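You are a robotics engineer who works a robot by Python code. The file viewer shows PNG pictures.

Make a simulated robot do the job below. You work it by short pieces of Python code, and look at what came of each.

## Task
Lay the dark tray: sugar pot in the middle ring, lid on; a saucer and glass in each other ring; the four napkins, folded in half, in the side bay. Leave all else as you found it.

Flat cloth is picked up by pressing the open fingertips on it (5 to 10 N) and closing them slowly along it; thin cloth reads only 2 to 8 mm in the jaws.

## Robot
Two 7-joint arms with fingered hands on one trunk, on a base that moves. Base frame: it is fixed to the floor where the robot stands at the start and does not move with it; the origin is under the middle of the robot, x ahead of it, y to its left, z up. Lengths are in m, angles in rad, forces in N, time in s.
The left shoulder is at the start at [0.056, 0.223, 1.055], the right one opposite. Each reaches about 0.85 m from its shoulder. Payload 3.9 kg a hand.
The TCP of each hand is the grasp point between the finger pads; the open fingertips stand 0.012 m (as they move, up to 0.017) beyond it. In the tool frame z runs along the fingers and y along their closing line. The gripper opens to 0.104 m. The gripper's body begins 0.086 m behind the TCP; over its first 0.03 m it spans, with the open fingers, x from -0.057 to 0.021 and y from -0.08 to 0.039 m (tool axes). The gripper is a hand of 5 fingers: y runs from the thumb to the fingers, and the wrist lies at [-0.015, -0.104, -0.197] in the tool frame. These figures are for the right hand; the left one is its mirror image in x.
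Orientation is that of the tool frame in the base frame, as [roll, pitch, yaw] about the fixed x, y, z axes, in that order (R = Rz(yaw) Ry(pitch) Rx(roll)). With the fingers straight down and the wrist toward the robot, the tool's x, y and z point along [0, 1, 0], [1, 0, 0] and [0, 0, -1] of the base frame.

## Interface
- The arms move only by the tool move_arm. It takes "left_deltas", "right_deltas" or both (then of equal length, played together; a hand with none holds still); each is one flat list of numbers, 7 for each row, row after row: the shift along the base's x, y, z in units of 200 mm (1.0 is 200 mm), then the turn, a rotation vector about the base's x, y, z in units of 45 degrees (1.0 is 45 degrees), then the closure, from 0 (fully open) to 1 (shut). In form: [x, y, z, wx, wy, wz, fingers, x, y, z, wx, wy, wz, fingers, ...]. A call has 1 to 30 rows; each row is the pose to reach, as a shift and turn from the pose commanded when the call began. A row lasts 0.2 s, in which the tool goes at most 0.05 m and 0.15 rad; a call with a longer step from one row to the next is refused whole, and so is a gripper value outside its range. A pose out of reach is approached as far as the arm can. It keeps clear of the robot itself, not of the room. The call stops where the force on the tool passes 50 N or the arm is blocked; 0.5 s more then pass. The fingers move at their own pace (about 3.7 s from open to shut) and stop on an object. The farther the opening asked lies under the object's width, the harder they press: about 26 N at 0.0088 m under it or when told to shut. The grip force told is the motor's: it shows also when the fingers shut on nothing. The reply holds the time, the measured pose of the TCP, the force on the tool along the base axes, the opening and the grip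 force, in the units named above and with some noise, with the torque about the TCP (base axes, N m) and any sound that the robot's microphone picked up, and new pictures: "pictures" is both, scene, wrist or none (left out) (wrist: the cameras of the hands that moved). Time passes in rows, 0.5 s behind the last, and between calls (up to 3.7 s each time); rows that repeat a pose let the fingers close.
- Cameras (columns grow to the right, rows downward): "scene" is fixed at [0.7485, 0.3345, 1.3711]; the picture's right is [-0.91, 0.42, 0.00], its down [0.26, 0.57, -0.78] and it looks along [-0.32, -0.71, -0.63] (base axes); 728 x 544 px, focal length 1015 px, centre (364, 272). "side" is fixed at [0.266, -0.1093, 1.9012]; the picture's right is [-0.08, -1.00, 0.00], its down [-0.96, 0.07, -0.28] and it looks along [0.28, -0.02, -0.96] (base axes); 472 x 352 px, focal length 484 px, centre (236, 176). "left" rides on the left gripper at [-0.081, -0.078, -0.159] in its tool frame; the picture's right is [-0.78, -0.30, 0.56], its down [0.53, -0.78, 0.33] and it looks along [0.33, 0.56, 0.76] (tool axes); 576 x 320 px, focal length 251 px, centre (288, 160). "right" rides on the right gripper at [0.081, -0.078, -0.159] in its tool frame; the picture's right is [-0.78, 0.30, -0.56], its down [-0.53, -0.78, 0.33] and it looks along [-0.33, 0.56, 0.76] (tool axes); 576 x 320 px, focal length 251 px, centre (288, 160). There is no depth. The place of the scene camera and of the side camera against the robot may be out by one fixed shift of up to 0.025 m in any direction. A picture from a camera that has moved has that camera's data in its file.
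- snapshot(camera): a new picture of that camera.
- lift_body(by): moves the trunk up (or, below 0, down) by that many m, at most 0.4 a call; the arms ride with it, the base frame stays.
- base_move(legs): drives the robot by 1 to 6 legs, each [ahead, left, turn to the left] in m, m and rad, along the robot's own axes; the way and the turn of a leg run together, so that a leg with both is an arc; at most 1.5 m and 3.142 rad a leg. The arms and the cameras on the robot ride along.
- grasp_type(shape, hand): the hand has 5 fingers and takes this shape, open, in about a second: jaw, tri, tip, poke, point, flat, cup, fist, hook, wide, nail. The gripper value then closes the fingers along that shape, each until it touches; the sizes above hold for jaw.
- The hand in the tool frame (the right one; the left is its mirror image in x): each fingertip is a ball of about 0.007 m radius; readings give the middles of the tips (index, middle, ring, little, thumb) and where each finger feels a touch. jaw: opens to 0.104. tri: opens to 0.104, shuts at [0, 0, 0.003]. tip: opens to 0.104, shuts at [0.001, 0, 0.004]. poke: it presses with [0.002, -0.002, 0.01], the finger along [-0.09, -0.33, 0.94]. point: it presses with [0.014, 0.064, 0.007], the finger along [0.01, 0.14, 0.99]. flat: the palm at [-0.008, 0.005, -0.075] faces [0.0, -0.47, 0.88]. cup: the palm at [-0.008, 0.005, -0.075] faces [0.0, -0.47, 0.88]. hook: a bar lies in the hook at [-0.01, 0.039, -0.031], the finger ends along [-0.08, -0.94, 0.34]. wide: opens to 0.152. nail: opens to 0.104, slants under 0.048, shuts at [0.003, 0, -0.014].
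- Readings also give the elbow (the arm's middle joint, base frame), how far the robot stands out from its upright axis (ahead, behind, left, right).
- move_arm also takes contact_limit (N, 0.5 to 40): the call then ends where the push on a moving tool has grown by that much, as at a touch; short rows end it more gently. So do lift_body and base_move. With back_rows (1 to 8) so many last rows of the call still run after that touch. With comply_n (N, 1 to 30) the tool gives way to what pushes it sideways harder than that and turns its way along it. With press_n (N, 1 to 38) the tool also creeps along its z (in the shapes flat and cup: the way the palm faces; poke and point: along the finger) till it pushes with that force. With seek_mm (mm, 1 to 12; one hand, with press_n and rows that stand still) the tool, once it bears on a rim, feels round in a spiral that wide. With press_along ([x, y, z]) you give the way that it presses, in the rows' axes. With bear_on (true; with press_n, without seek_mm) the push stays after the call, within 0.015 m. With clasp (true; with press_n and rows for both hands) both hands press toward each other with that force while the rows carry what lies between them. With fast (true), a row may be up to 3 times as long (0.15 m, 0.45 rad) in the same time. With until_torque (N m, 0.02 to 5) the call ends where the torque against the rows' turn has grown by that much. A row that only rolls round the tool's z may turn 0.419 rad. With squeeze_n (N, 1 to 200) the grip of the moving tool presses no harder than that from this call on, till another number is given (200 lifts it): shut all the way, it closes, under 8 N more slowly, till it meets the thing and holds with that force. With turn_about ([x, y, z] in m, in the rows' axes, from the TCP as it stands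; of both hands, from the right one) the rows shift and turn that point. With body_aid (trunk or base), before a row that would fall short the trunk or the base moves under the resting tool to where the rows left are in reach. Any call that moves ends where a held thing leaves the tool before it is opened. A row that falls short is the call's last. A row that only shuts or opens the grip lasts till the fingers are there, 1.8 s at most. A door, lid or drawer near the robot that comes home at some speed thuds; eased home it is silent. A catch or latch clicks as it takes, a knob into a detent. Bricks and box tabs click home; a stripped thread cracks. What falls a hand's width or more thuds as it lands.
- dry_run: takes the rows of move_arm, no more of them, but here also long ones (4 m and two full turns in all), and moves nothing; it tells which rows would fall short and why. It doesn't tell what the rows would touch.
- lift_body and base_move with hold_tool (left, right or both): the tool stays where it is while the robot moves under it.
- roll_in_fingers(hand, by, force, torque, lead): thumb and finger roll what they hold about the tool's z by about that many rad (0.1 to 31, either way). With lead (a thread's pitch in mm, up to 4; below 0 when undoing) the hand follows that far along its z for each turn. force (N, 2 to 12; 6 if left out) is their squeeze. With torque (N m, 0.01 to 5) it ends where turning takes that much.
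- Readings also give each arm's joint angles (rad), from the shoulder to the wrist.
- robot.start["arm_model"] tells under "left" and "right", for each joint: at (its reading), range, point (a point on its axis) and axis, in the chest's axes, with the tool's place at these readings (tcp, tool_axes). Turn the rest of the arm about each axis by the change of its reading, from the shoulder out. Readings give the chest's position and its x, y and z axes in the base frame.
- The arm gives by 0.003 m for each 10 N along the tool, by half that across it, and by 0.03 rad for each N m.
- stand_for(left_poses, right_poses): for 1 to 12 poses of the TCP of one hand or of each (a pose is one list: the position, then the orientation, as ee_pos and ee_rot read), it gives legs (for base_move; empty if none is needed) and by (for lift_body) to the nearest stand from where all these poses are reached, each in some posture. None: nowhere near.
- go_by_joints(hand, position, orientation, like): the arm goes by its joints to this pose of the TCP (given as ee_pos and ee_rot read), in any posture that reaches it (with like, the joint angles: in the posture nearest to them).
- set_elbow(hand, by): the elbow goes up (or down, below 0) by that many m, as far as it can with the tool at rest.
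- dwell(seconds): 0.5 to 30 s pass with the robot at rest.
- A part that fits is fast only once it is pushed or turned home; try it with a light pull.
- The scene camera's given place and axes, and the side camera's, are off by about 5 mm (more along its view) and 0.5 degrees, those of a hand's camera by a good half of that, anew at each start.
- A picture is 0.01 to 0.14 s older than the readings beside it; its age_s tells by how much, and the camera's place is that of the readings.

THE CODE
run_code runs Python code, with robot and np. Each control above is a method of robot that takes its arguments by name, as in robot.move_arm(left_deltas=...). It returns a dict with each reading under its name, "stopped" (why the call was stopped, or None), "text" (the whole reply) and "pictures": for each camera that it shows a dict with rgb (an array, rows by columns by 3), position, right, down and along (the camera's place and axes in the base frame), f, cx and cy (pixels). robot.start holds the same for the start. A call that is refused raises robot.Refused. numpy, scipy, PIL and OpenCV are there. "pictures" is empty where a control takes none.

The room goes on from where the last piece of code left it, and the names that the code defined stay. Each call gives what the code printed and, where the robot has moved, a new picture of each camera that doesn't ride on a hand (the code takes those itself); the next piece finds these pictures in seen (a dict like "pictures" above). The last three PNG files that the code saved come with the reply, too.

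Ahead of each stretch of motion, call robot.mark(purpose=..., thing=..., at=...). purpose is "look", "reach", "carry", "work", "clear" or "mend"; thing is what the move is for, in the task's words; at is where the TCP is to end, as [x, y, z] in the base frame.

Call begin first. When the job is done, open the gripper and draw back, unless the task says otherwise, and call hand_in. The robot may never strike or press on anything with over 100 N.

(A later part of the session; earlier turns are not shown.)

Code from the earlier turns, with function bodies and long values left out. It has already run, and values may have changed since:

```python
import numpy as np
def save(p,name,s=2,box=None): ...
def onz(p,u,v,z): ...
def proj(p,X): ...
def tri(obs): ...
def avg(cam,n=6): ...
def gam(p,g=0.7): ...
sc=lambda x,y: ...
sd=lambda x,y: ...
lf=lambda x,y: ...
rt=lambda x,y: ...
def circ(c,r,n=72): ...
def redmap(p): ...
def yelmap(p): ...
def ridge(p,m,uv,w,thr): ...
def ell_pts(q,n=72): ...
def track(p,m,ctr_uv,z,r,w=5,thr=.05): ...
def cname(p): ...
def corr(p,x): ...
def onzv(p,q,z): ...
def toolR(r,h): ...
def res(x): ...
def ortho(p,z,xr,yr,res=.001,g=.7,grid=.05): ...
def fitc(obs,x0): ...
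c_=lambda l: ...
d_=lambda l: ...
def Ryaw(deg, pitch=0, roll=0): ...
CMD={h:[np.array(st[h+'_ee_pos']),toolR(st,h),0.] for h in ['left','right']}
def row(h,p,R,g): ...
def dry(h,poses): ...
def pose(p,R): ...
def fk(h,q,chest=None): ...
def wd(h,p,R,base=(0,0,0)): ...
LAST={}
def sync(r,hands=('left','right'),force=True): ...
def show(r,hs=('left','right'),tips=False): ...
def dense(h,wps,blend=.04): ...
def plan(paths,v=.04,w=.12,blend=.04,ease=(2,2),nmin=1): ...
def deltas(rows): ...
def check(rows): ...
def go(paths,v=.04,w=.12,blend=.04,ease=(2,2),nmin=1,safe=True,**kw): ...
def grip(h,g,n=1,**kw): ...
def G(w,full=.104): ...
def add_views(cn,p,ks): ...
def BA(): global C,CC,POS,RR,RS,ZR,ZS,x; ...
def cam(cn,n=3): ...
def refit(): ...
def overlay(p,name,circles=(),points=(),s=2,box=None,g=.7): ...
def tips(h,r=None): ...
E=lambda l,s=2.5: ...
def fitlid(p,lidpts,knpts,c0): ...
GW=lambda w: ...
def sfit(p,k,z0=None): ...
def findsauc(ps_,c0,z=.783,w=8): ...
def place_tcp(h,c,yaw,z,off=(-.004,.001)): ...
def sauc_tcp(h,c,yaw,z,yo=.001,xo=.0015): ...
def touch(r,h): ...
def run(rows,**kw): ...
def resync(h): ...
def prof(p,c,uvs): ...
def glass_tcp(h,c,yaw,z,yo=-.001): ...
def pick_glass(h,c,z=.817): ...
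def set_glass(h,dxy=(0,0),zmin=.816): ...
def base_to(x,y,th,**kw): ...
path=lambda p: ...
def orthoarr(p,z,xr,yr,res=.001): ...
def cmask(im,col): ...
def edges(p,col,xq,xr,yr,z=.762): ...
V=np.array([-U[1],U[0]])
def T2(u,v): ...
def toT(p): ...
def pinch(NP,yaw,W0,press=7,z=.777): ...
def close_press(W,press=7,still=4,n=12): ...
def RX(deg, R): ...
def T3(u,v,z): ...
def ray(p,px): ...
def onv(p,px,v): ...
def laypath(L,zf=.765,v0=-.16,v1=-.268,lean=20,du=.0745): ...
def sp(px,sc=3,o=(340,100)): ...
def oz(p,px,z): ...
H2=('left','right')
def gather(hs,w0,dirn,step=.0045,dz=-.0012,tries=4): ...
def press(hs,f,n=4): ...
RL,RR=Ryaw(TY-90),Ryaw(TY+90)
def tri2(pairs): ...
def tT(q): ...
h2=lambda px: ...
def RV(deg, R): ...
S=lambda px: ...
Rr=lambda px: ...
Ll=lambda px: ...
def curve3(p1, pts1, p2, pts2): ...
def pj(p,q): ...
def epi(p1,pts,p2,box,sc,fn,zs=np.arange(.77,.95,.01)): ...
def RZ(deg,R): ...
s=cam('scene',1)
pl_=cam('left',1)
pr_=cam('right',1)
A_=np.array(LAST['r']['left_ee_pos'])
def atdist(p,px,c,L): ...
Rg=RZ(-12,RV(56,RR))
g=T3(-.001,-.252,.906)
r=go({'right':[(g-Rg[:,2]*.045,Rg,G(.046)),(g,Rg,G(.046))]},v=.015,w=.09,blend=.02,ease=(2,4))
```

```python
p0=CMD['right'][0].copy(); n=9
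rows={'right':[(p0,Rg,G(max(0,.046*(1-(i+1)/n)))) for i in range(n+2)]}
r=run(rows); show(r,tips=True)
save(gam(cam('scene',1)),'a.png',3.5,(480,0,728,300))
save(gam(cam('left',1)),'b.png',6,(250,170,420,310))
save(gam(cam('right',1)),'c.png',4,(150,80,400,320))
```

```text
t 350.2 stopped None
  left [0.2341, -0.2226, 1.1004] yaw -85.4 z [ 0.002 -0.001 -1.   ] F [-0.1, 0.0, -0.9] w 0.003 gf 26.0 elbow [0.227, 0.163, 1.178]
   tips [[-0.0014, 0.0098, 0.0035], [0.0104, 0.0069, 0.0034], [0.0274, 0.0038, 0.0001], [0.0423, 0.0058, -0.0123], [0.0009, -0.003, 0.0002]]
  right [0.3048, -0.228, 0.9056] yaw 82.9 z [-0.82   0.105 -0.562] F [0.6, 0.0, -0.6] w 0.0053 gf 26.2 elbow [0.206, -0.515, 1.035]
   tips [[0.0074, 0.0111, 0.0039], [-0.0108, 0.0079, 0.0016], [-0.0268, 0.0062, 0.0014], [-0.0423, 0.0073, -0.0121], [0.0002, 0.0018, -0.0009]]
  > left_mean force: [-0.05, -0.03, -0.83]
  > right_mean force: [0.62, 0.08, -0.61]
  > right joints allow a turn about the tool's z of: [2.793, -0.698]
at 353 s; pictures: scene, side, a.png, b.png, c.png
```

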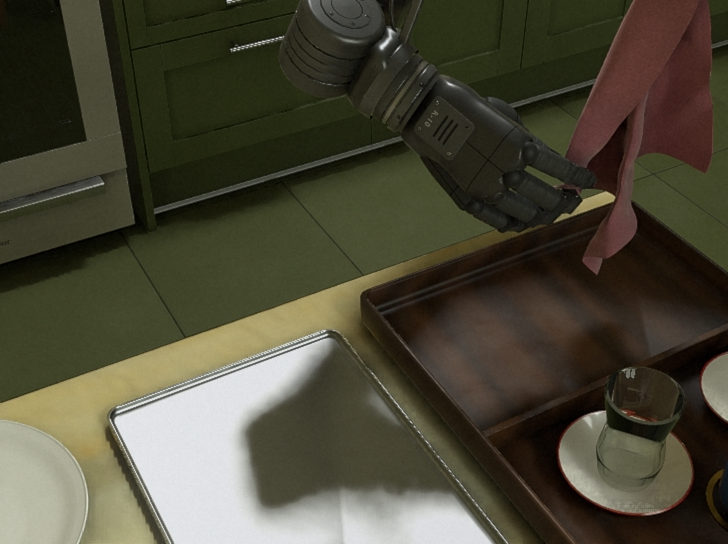

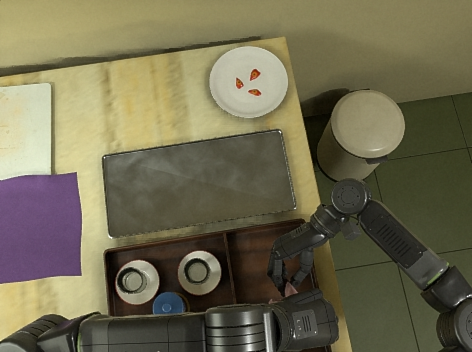

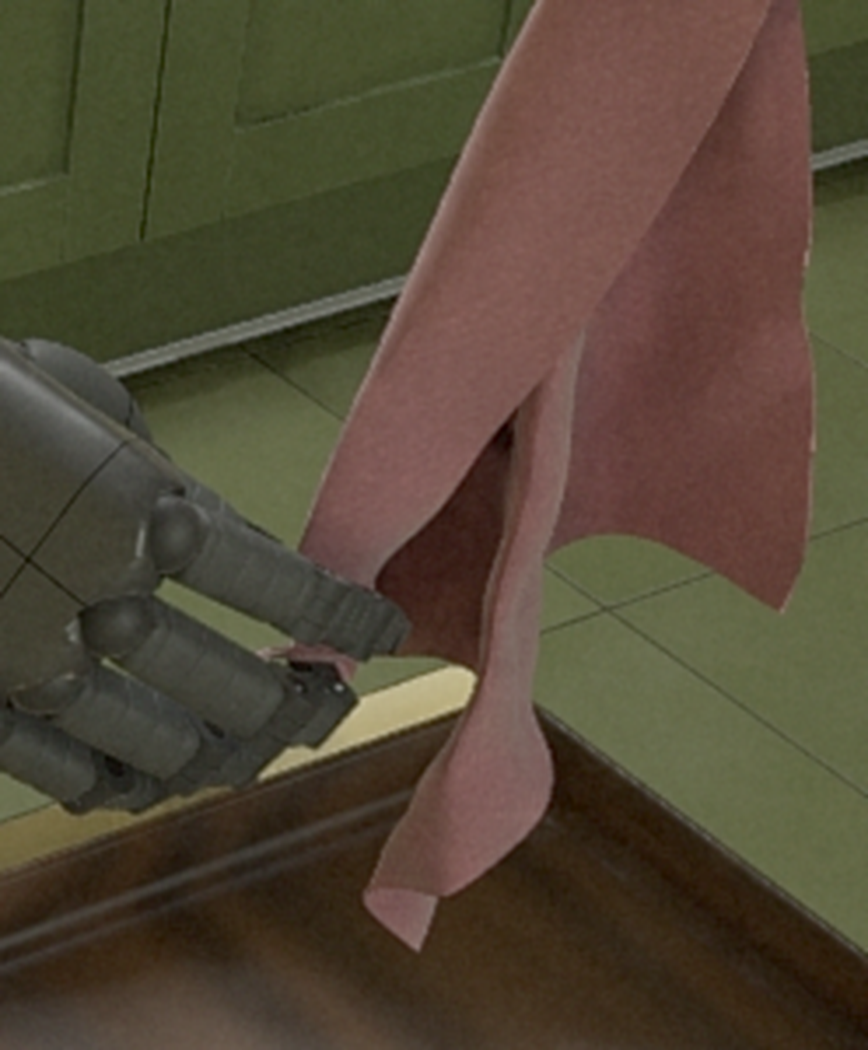

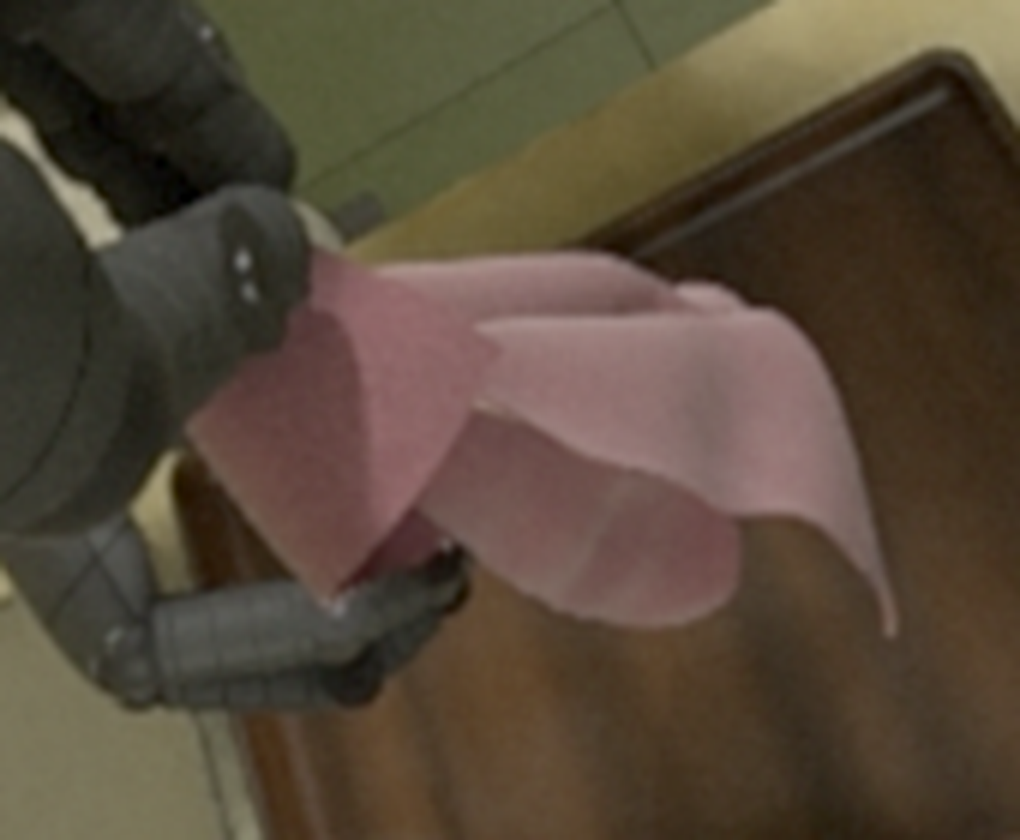

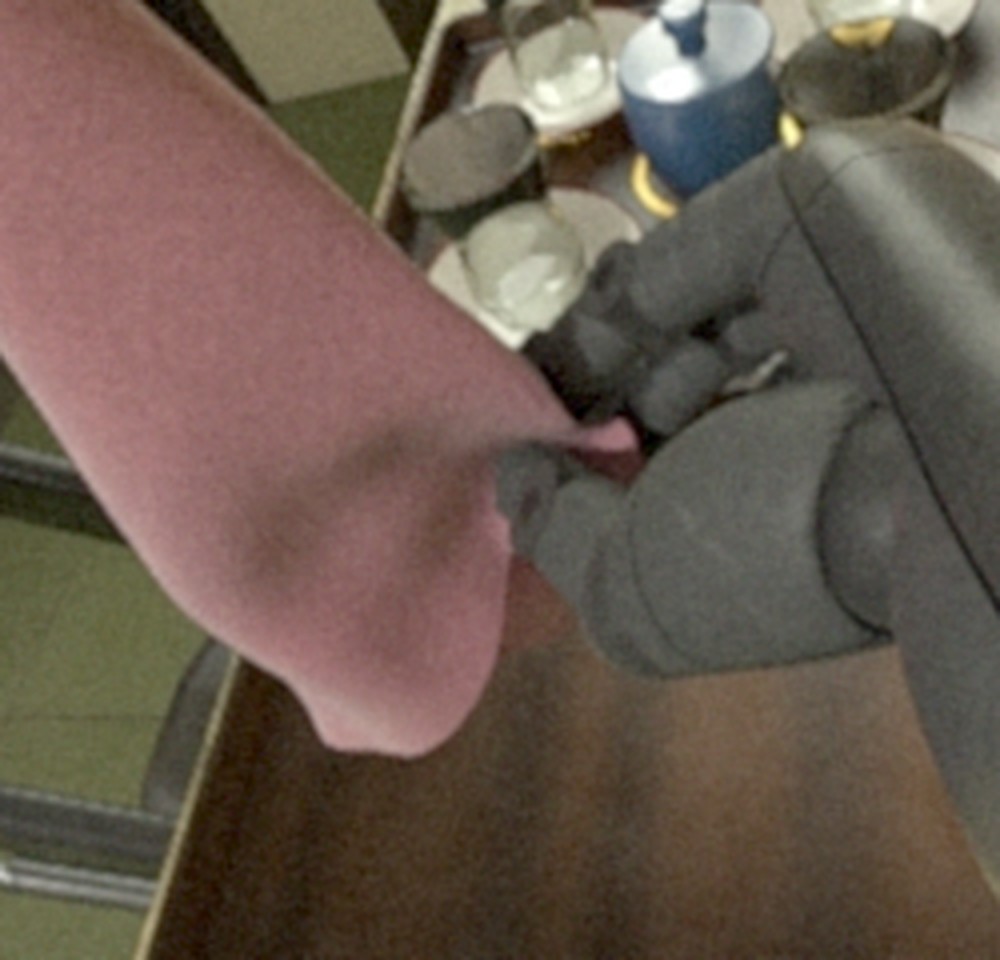

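```python
resync('left'); resync('right')
a=tT(CMD['left'][0]); b=tT(CMD['right'][0]); m0=(a+b)/2; d=b-a; L0=np.linalg.norm(d); th0=np.arctan2(d[2],d[0]); print(L0,np.degrees(th0))
m1=np.array([0,-.20,1.005]); n=17; rows={'left':[],'right':[]}
for i in range(n):
    f=(1-np.cos(np.pi*(i+1)/n))/2; th=th0*(1-f); L=L0-.004*np.sin(np.pi*f)-.003*f; m=m0+(m1-m0)*f
    dd=np.array([L*np.cos(th),d[1]*(1-f),L*np.sin(th)])/2
    rows['left'].append((T3(*(m-dd)),RL,1)); rows['right'].append((T3(*(m+dd)),RZ(-12*(1-f),RV(56*(1-f),RR)),1))
print(check(rows))
robot.mark(purpose='mend',thing='pink napkin',at=rows['right'][-1][0].tolist())
r=run(rows); show(r)
save(gam(cam('scene',1)),'a.png',2.5,(330,0,728,430))
save(gam(cam('left',1)),'b.png',2)
save(gam(cam('right',1)),'c.png',2)
```

```text
0.20731584599349862 -70.20841464248333
(17, ['every row is in reach'])
t 356.7 stopped None
  left [0.1985, -0.1844, 1.0044] yaw -85.3 z [-0.007  0.003 -1.   ] F [0.0, -0.4, -0.5] w 0.003 gf 25.8 elbow [0.235, 0.214, 1.129]
  right [0.4027, -0.1685, 1.0048] yaw 94.2 z [-0.007  0.003 -1.   ] F [0.2, 0.1, -0.9] w 0.0011 gf 26.4 elbow [0.223, -0.482, 1.122]
  > left joints allow a turn about the tool's z of: [2.094, -2.094]
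  > right joints allow a turn about the tool's z of: [4.014, -1.571]
at 358 s; pictures: scene, side, a.png, b.png, c.png
```

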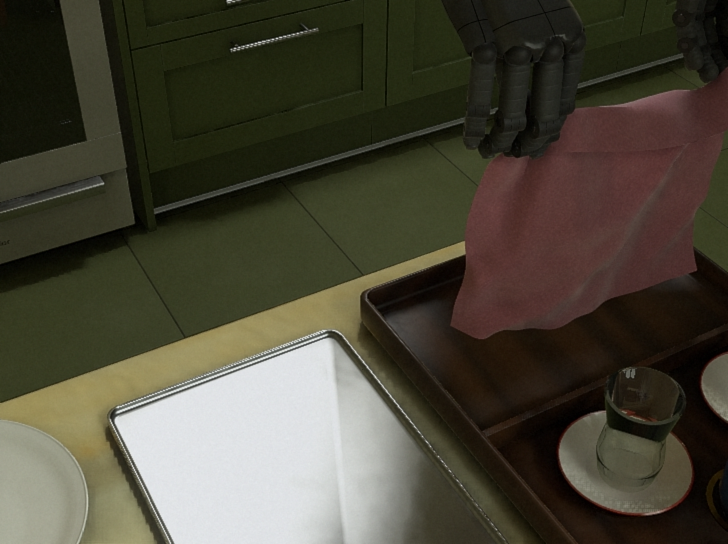

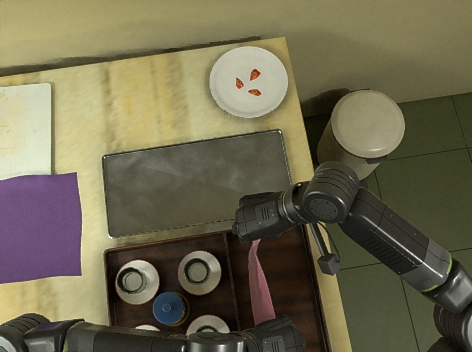

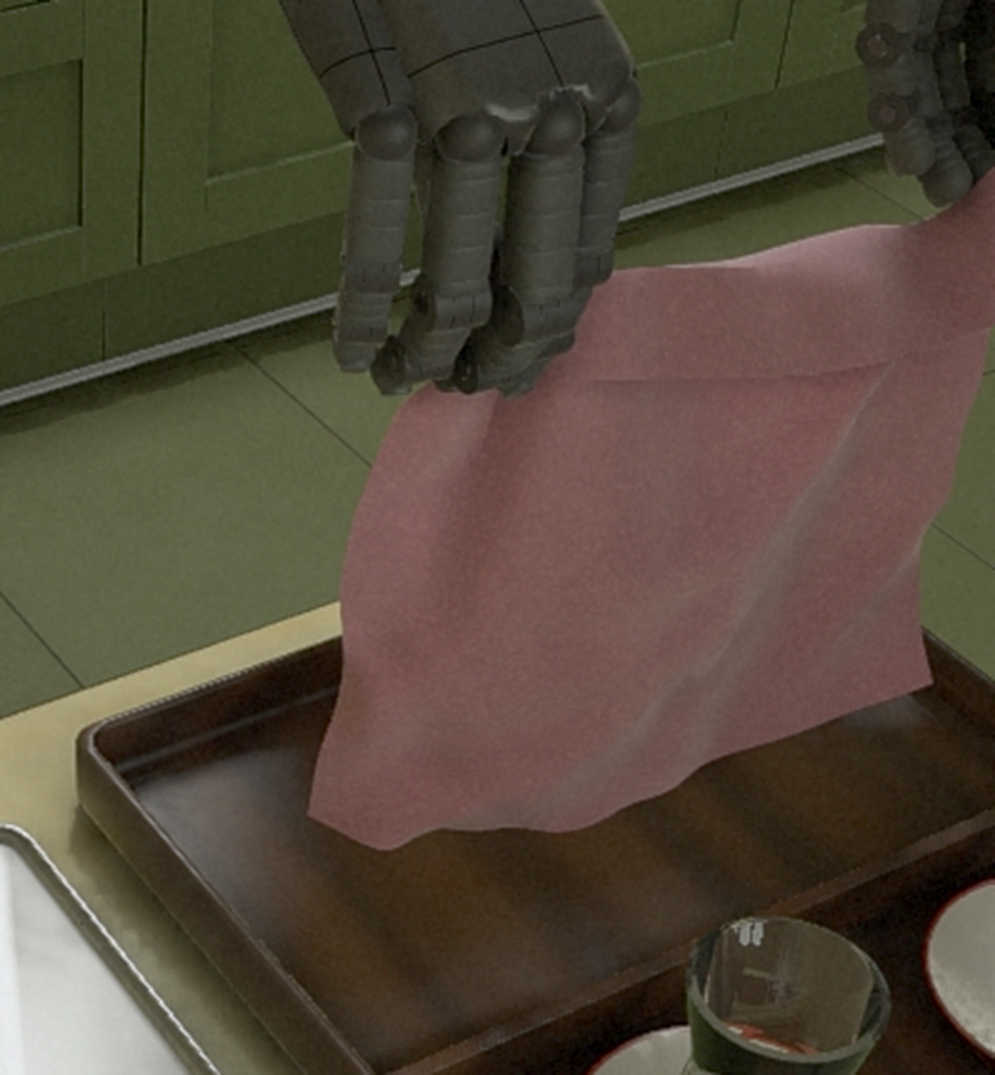

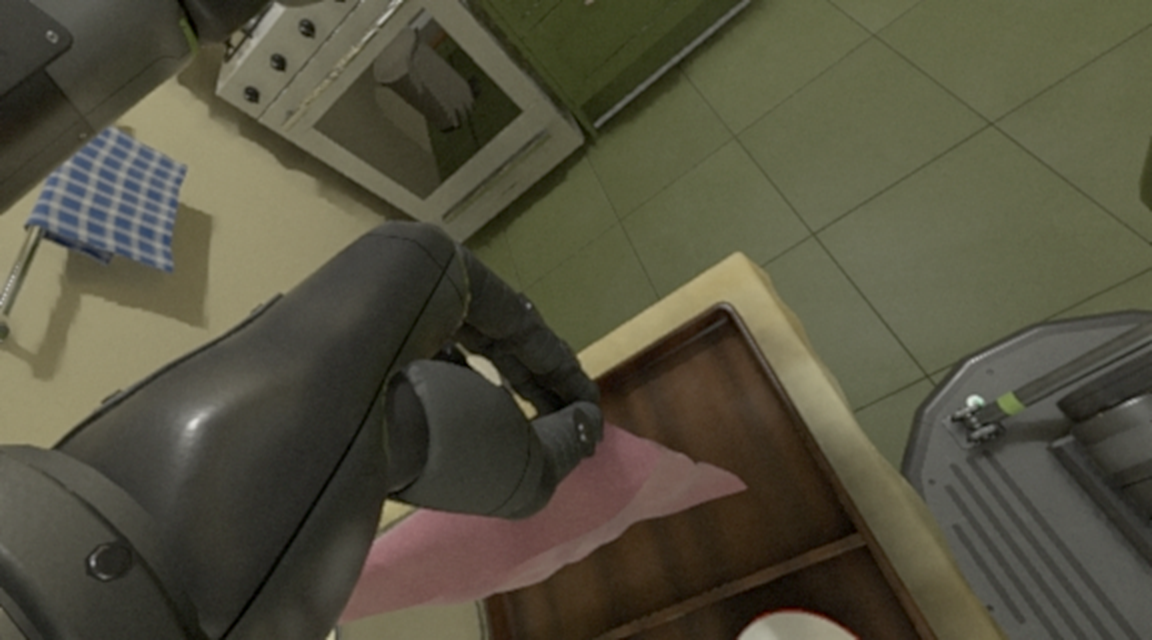

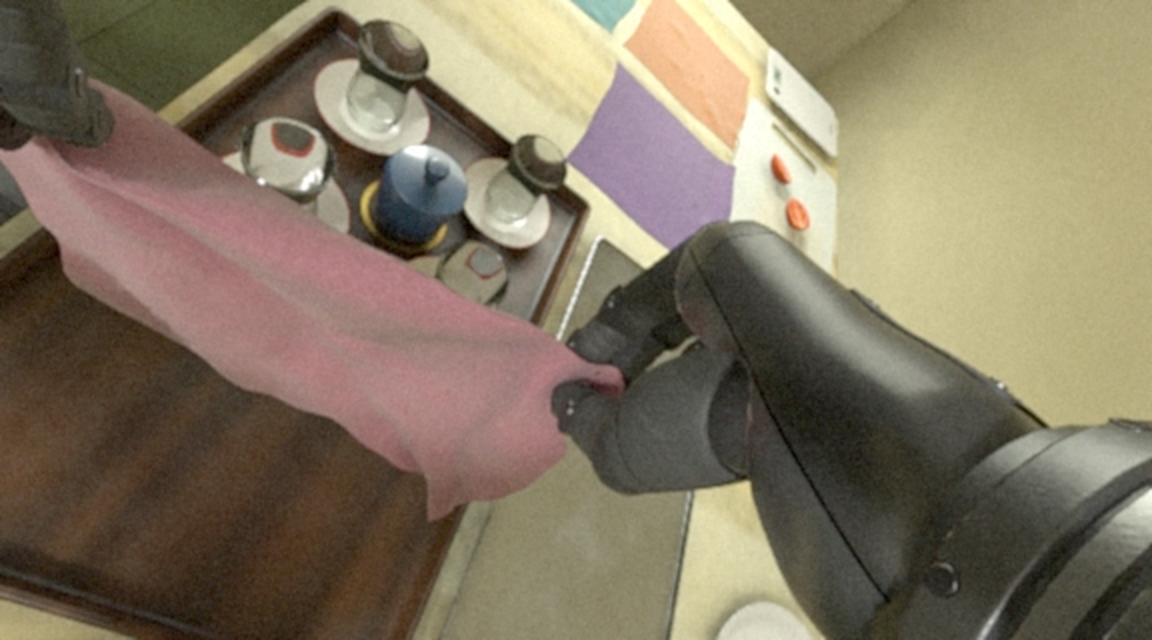

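```python
s=cam('scene',1); pl_=cam('left',1); pr_=cam('right',1)
S=lambda px:sp(px,2.5,(330,0))
for n,prs in (('C',[(s,S((310,815))),(pr_,h2((430,520)))]),('D',[(s,S((932,684))),(pl_,h2((747,487)))])):
    q,e=tri2(prs); print(n,tT(q),e)
for px in ((385,850),(560,830),(700,770),(800,730),(590,380),(750,378),(880,365),(990,330)): print(px,onv(s,S(px),-.2),onv(s,S(px),-.19))
print(tT(CMD['left'][0]),tT(CMD['right'][0]))
save(gam(s),'a.png',2.5,(330,0,728,430))
save(gam(pl_),'b.png',2)
save(gam(pr_),'c.png',2)
```

```text
C [ 0.1225 -0.2272  0.817 ] [0.0007 0.0007]
D [-0.1058 -0.1857  0.8139] [0.0021 0.0021]
(385, 850) [ 0.1111 -0.2     0.8184] [ 0.1189 -0.19    0.83  ]
(560, 830) [ 0.0386 -0.2     0.7955] [ 0.048  -0.19    0.8075]
(700, 770) [-0.0206 -0.2     0.7974] [-0.0099 -0.19    0.8094]
(800, 730) [-0.065  -0.2     0.7975] [-0.0534 -0.19    0.8095]
(590, 380) [ 0.0551 -0.2     0.9765] [ 0.0642 -0.19    0.9847]
(750, 378) [-0.0078 -0.2     0.9583] [ 0.0025 -0.19    0.9669]
(880, 365) [-0.0624 -0.2     0.9468] [-0.0509 -0.19    0.9556]
(990, 330) [-0.1089 -0.2     0.9461] [-0.0964 -0.19    0.9549]
[-0.1022 -0.2     1.005 ] [ 0.1022 -0.2     1.005 ]
at 358 s; pictures: a.png, b.png, c.png
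```

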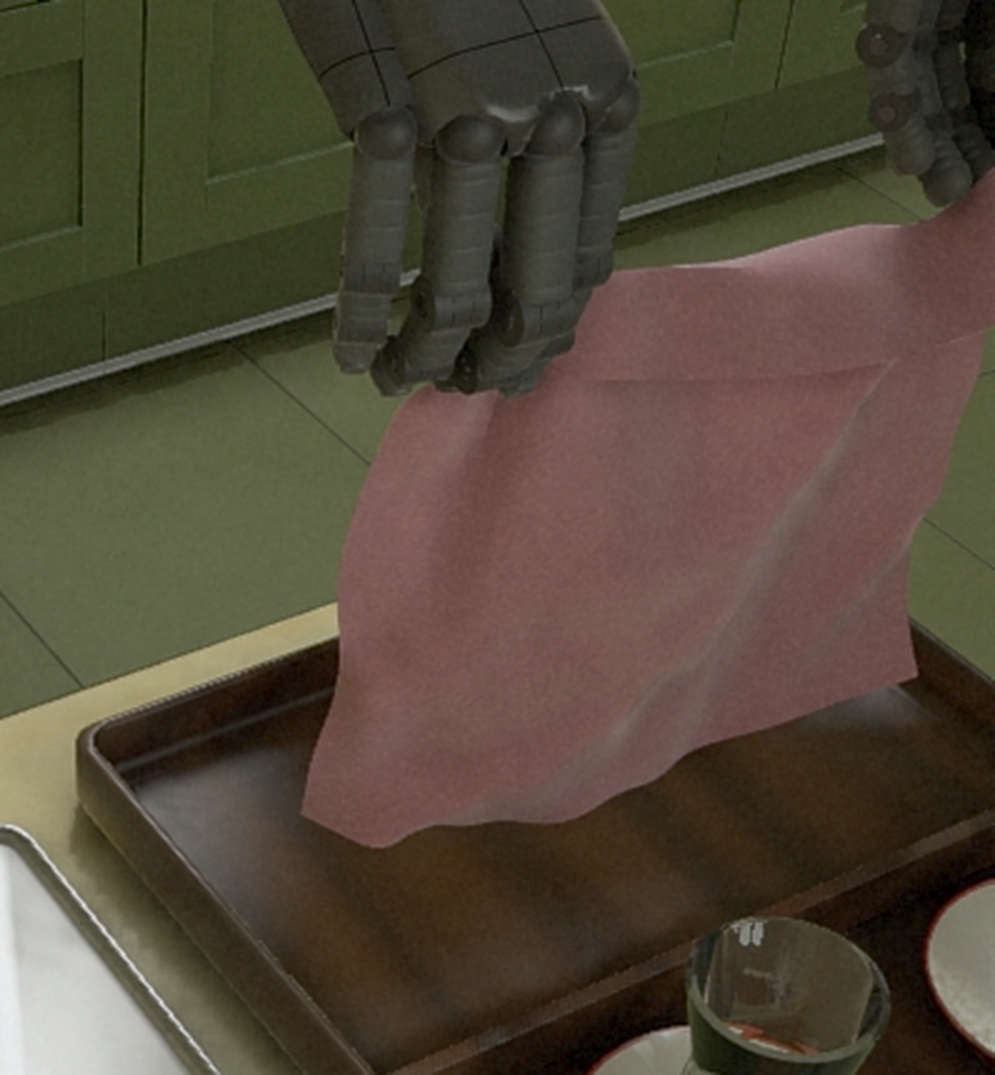

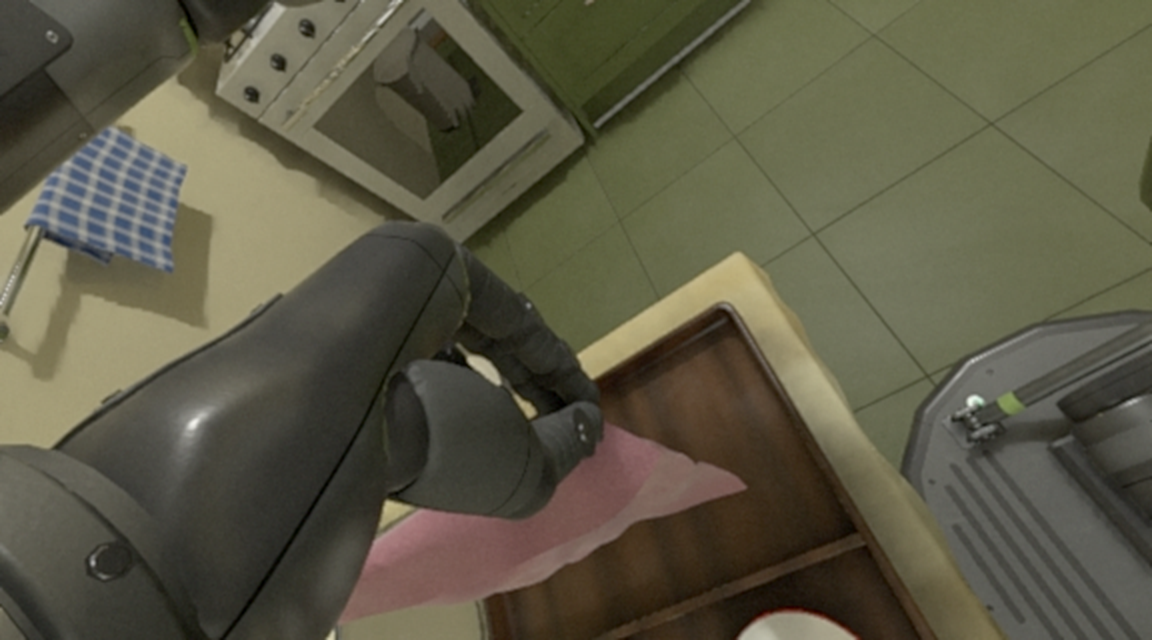

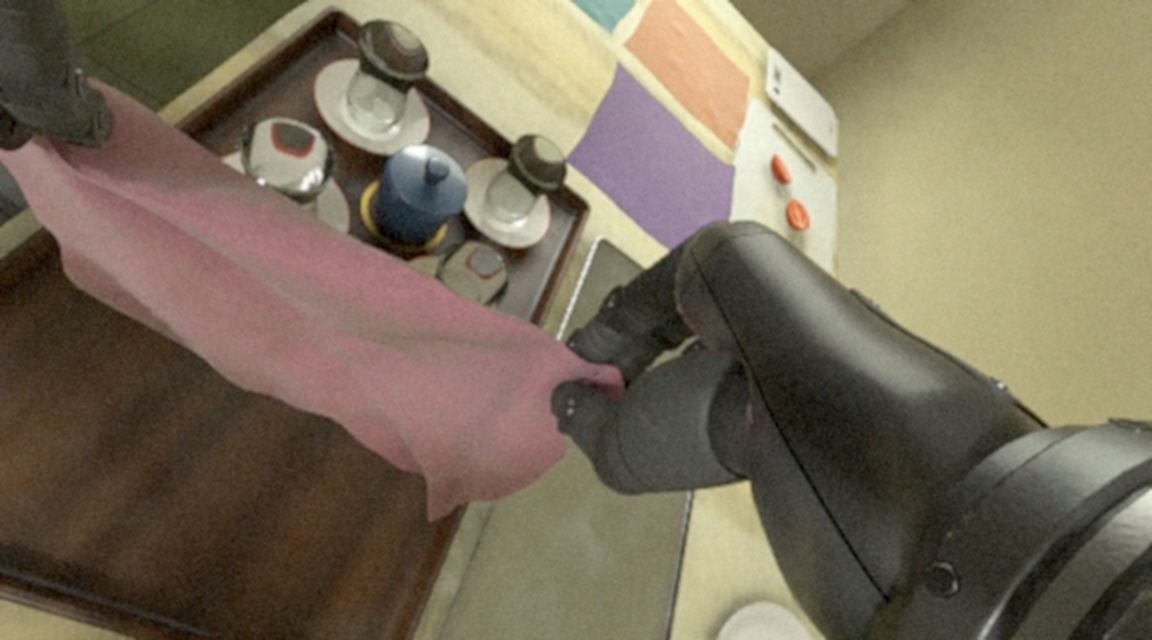

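```python
def both(wps,uL,uR,RLh=None,RRh=None):
    RLh=RL if RLh is None else RLh; RRh=RR if RRh is None else RRh
    return {h:[(T3(u,w[0],w[1]),RX(w[2],R),w[3] if len(w)>3 else 1) for w in wps] for h,u,R in (('left',uL,RLh),('right',uR,RRh))}
uL,uR=-.113,.0925
robot.mark(purpose='work',thing='pink napkin',at=T3(uR,-.283,.856).tolist())
r=go(both([(-.155,.985,0),(-.157,.962,0),(-.19,.944,0),(-.24,.898,0),(-.283,.856,0)],uL,uR),v=.014,blend=.015,ease=(2,3)); show(r)
s=cam('scene',2)
save(gam(s),'a.png',3,(340,100,728,450))
ortho(gam(s),.766,(0.12,.48),(-.34,-.04),.0004).save('b.png')
save(gam(cam('right',1)),'c.png',2)
```

```text
t 361.8 stopped None
  left [0.1942, -0.2681, 0.8557] yaw -85.3 z [-0.003  0.003 -1.   ] F [0.0, -0.3, -0.3] w 0.003 gf 26.2 elbow [0.251, 0.137, 1.053]
  right [0.3994, -0.2526, 0.8554] yaw 94.2 z [-0.002  0.    -1.   ] F [0.2, 0.0, -0.6] w 0.0011 gf 25.5 elbow [0.182, -0.541, 1.052]
  > left joints allow a turn about the tool's z of: [1.571, -1.396]
  > right joints allow a turn about the tool's z of: [3.491, -2.269]
at 362 s; pictures: scene, side, a.png, b.png, c.png
```

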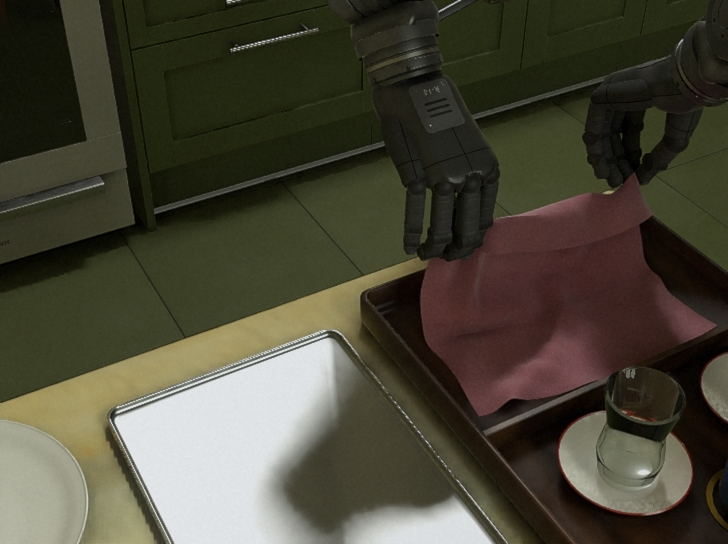

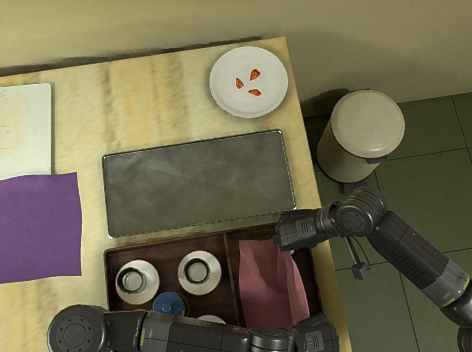

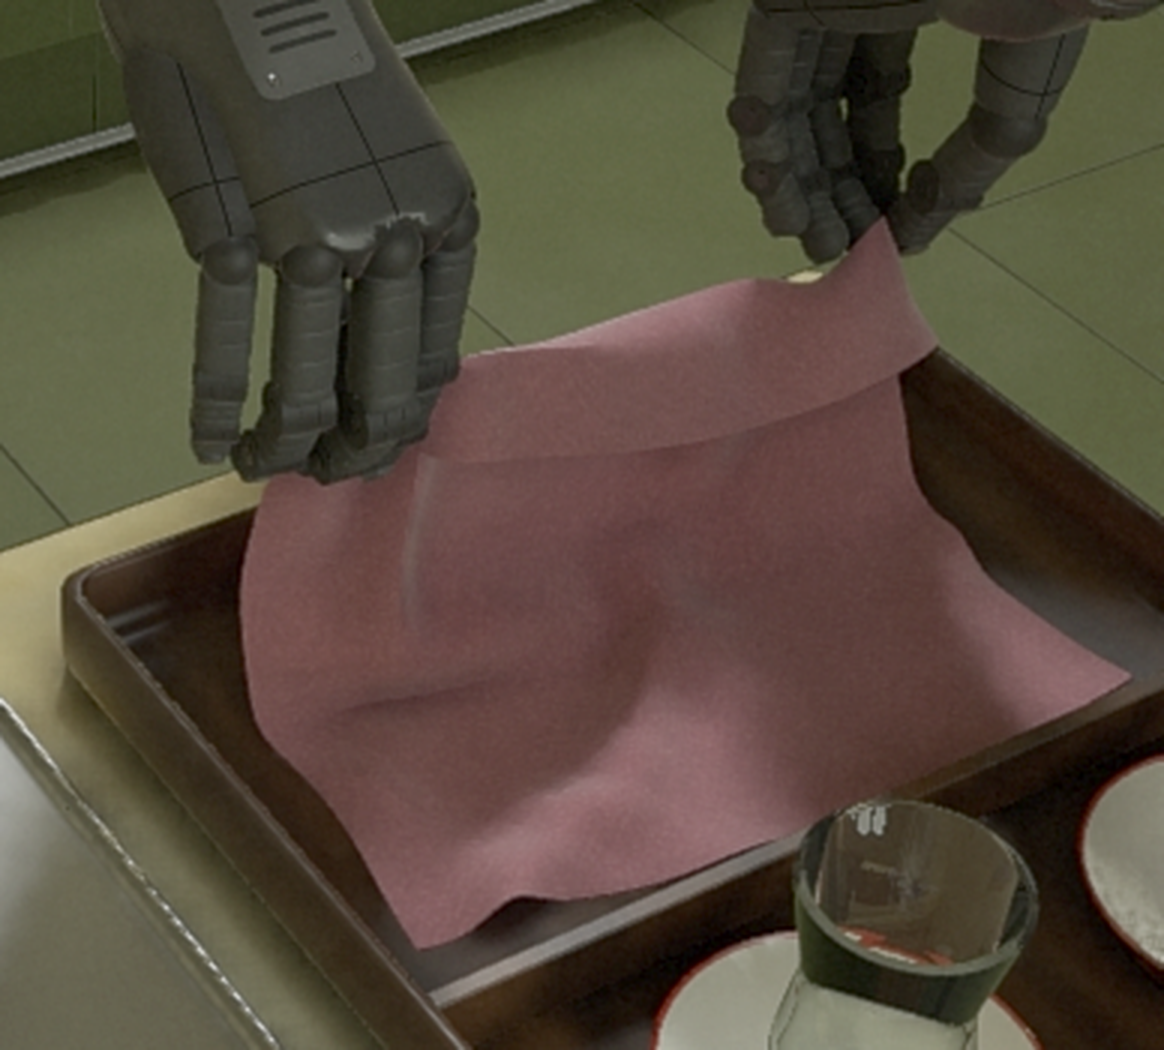

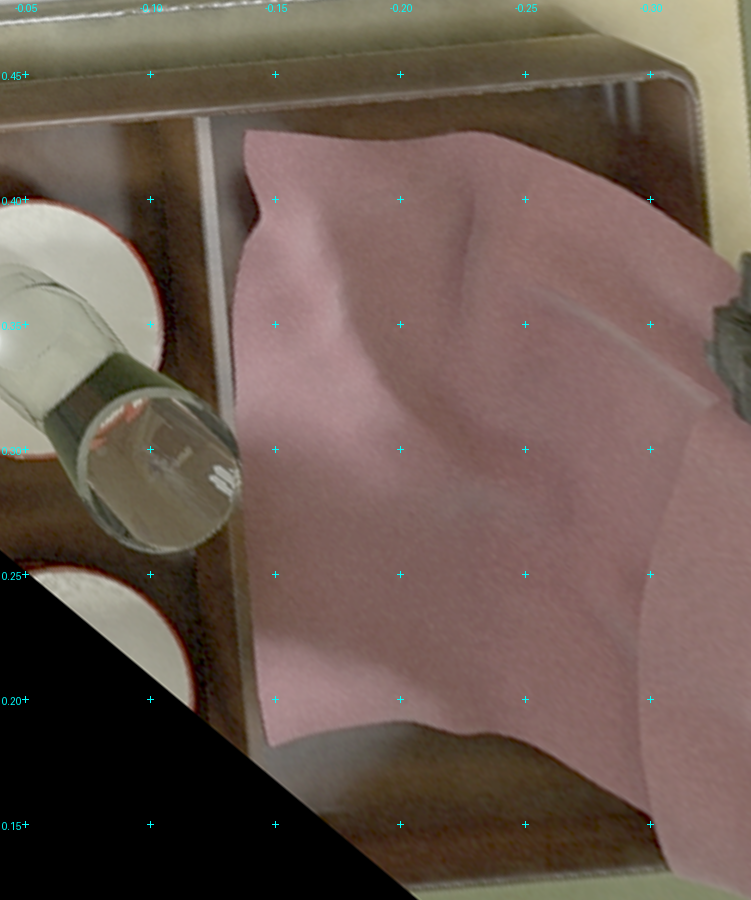

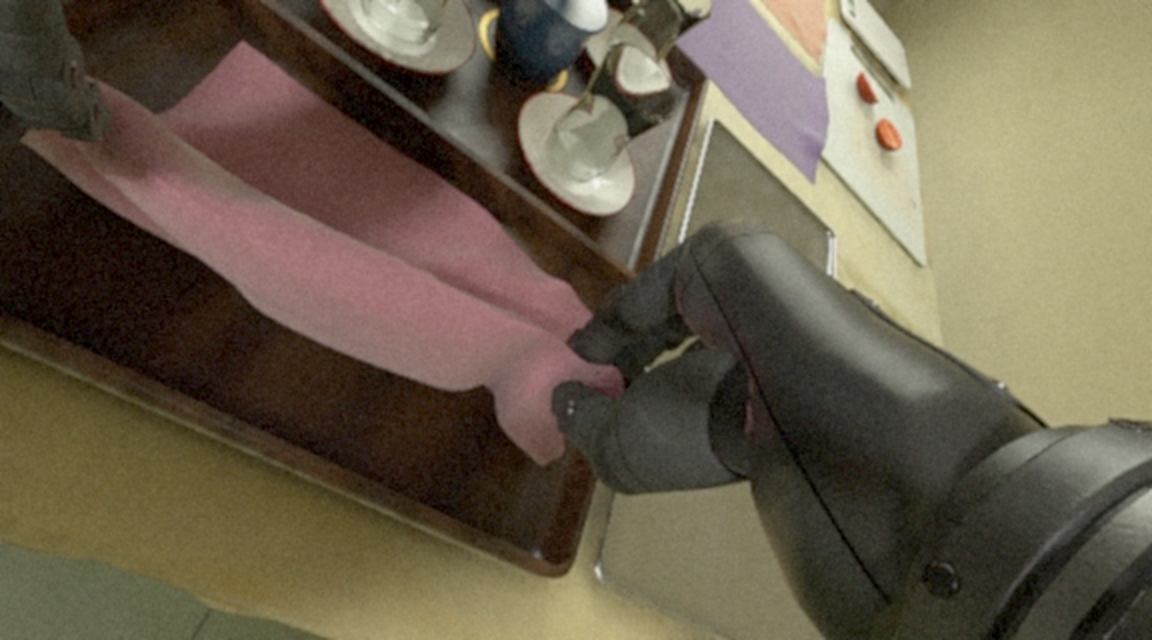

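```python
P=both([(-.27,.832,-3),(-.243,.808,-8),(-.218,.794,-10)],-.110,.0955)
P['right']=[(p-np.r_[V,0]*.004,R,g) for p,R,g in P['right']]
robot.mark(purpose='work',thing='pink napkin',at=P['right'][-1][0].tolist())
r=go(P,v=.012,blend=.015,ease=(2,3)); show(r)
s=cam('scene',2)
save(gam(s),'a.png',3,(340,100,728,450))
save(gam(cam('left',1)),'b.png',2)
save(gam(cam('right',1)),'c.png',2)
```

```text
t 364.3 stopped None
  left [0.1922, -0.203, 0.794] yaw -85.1 z [ 0.007 -0.169 -0.986] F [-0.1, -0.4, -0.5] w 0.003 gf 26.1 elbow [0.23, 0.236, 0.986]
  right [0.397, -0.1908, 0.794] yaw 94.0 z [ 0.009 -0.167 -0.986] F [0.1, 0.0, -0.7] w 0.0011 gf 25.8 elbow [0.225, -0.492, 1.044]
  > left joints allow a turn about the tool's z of: [3.316, -2.443]
  > right joints allow a turn about the tool's z of: [3.316, -2.443]
at 364 s; pictures: scene, side, a.png, b.png, c.png
```

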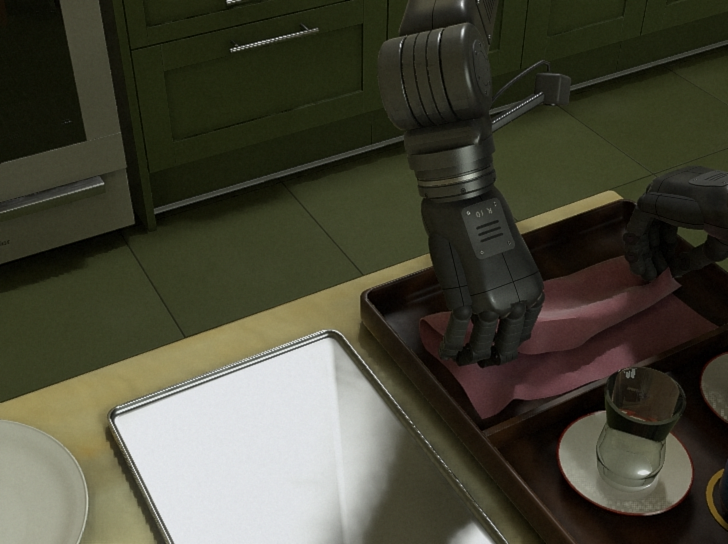

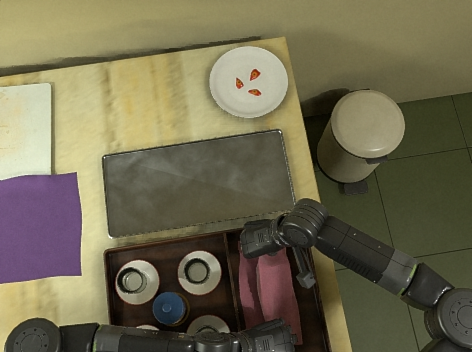

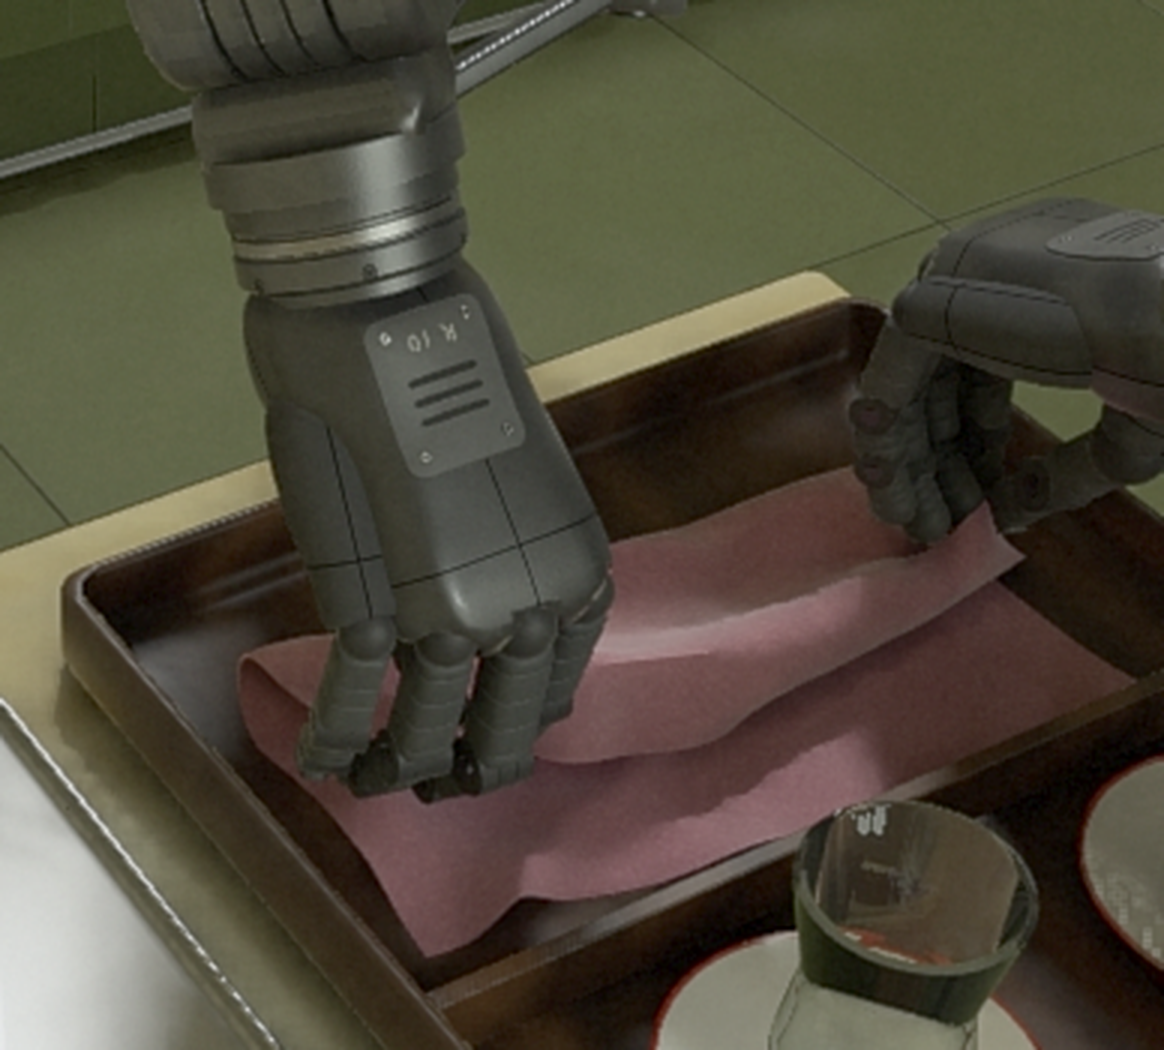

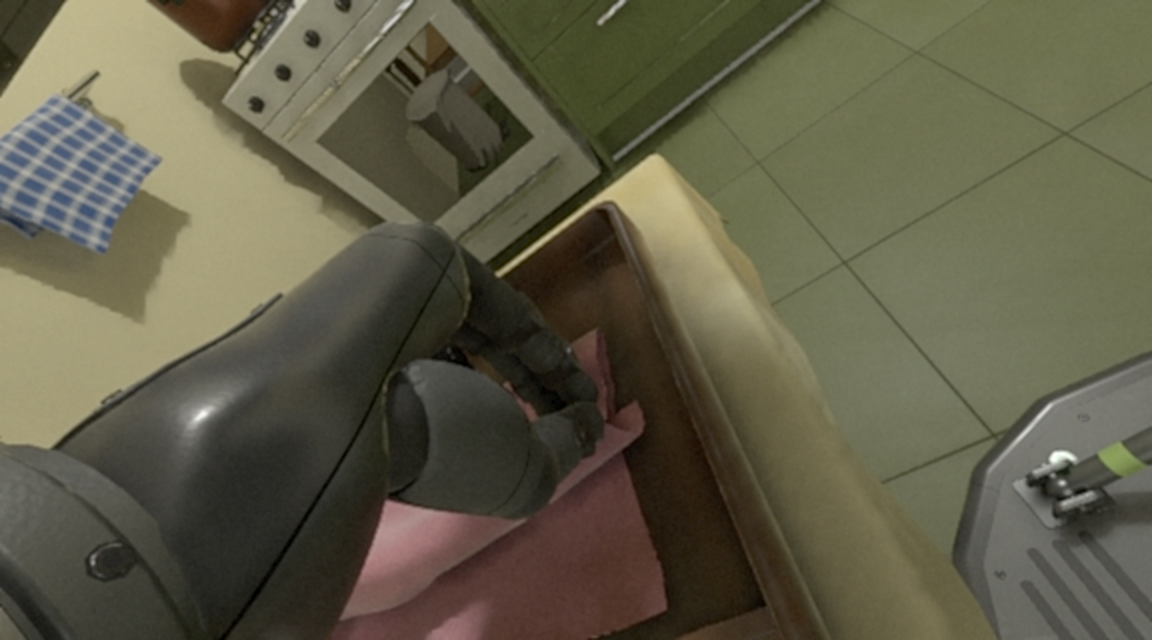

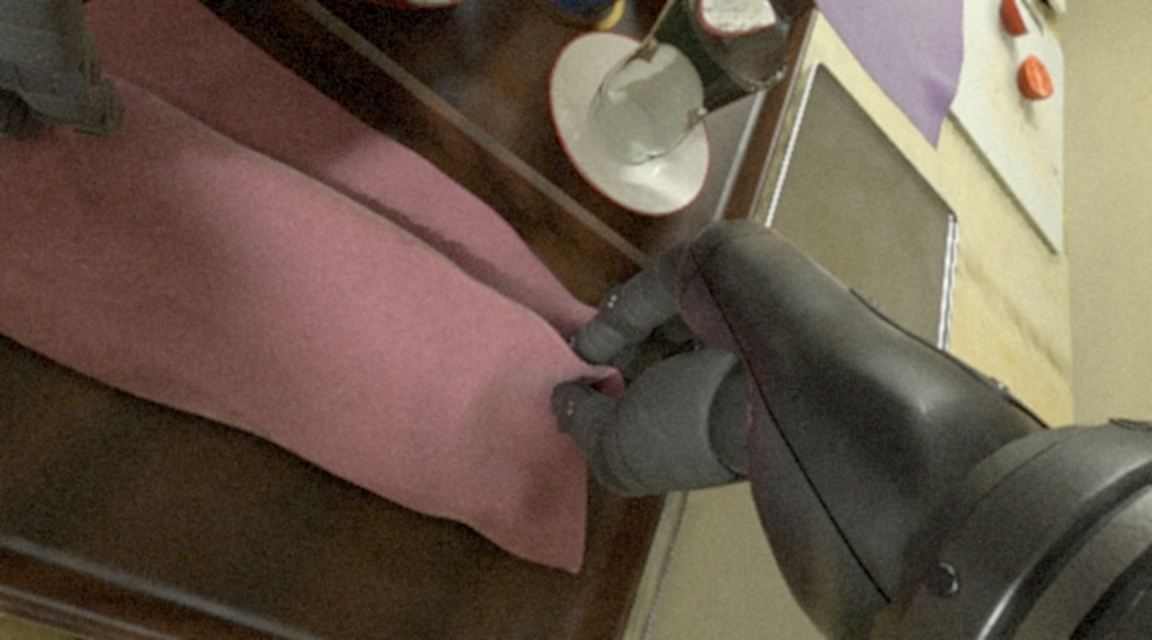

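```python
r=go({'left':[(T3(-.110,-.221,.812),RX(12,RL),1)],'right':[(T3(.0955,-.222,.80),RX(-10,RR),1)]},v=.012,w=.1,ease=(1,2)); show(r)
save(gam(cam('scene',1)),'a.png',3,(340,100,728,450))
robot.mark(purpose='clear',thing='pink napkin',at=T3(.0955,-.222,.87).tolist())
r=run({h:[(CMD[h][0],CMD[h][1],G(.024))] for h in H2})
r=go({'left':[(T3(-.110,-.221,.87),RL,G(.04))],'right':[(T3(.0955,-.214,.82),RX(-10,RR),G(.035)),(T3(.0955,-.222,.88),RR,G(.04))]},v=.018,ease=(2,2),blend=.01); show(r)
s=cam('scene',2)
save(gam(s),'b.png',3,(340,100,728,450))
ortho(gam(s),.768,(0.12,.48),(-.34,-.04),.0004).save('c.png')
```

```text
t 366.0 stopped None
  left [0.1922, -0.2059, 0.8122] yaw -85.1 z [-0.023  0.21  -0.977] F [-0.1, -0.2, -0.4] w 0.003 gf 26.0 elbow [0.251, 0.155, 1.055]
  right [0.3973, -0.1903, 0.8] yaw 94.0 z [ 0.009 -0.165 -0.986] F [-0.1, -0.3, -0.9] w 0.0011 gf 25.4 elbow [0.225, -0.491, 1.046]
  > left joints allow a turn about the tool's z of: [1.745, -1.571]
  > right joints allow a turn about the tool's z of: [3.316, -2.443]
t 369.4 stopped None
  left [0.1927, -0.2055, 0.8702] yaw -85.1 z [-0.009  0.001 -1.   ] F [-0.2, -0.4, -0.5] w 0.0391 gf 0.2 elbow [0.246, 0.2, 1.064]
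  right [0.3975, -0.1909, 0.8799] yaw 94.2 z [-0.003  0.003 -1.   ] F [-0.1, 0.2, -0.8] w 0.0388 gf 0.0 elbow [0.209, -0.512, 1.062]
  > left joints allow a turn about the tool's z of: [2.269, -2.094]
  > right joints allow a turn about the tool's z of: [3.491, -2.269]
at 369 s; pictures: scene, side, a.png, b.png, c.png
```

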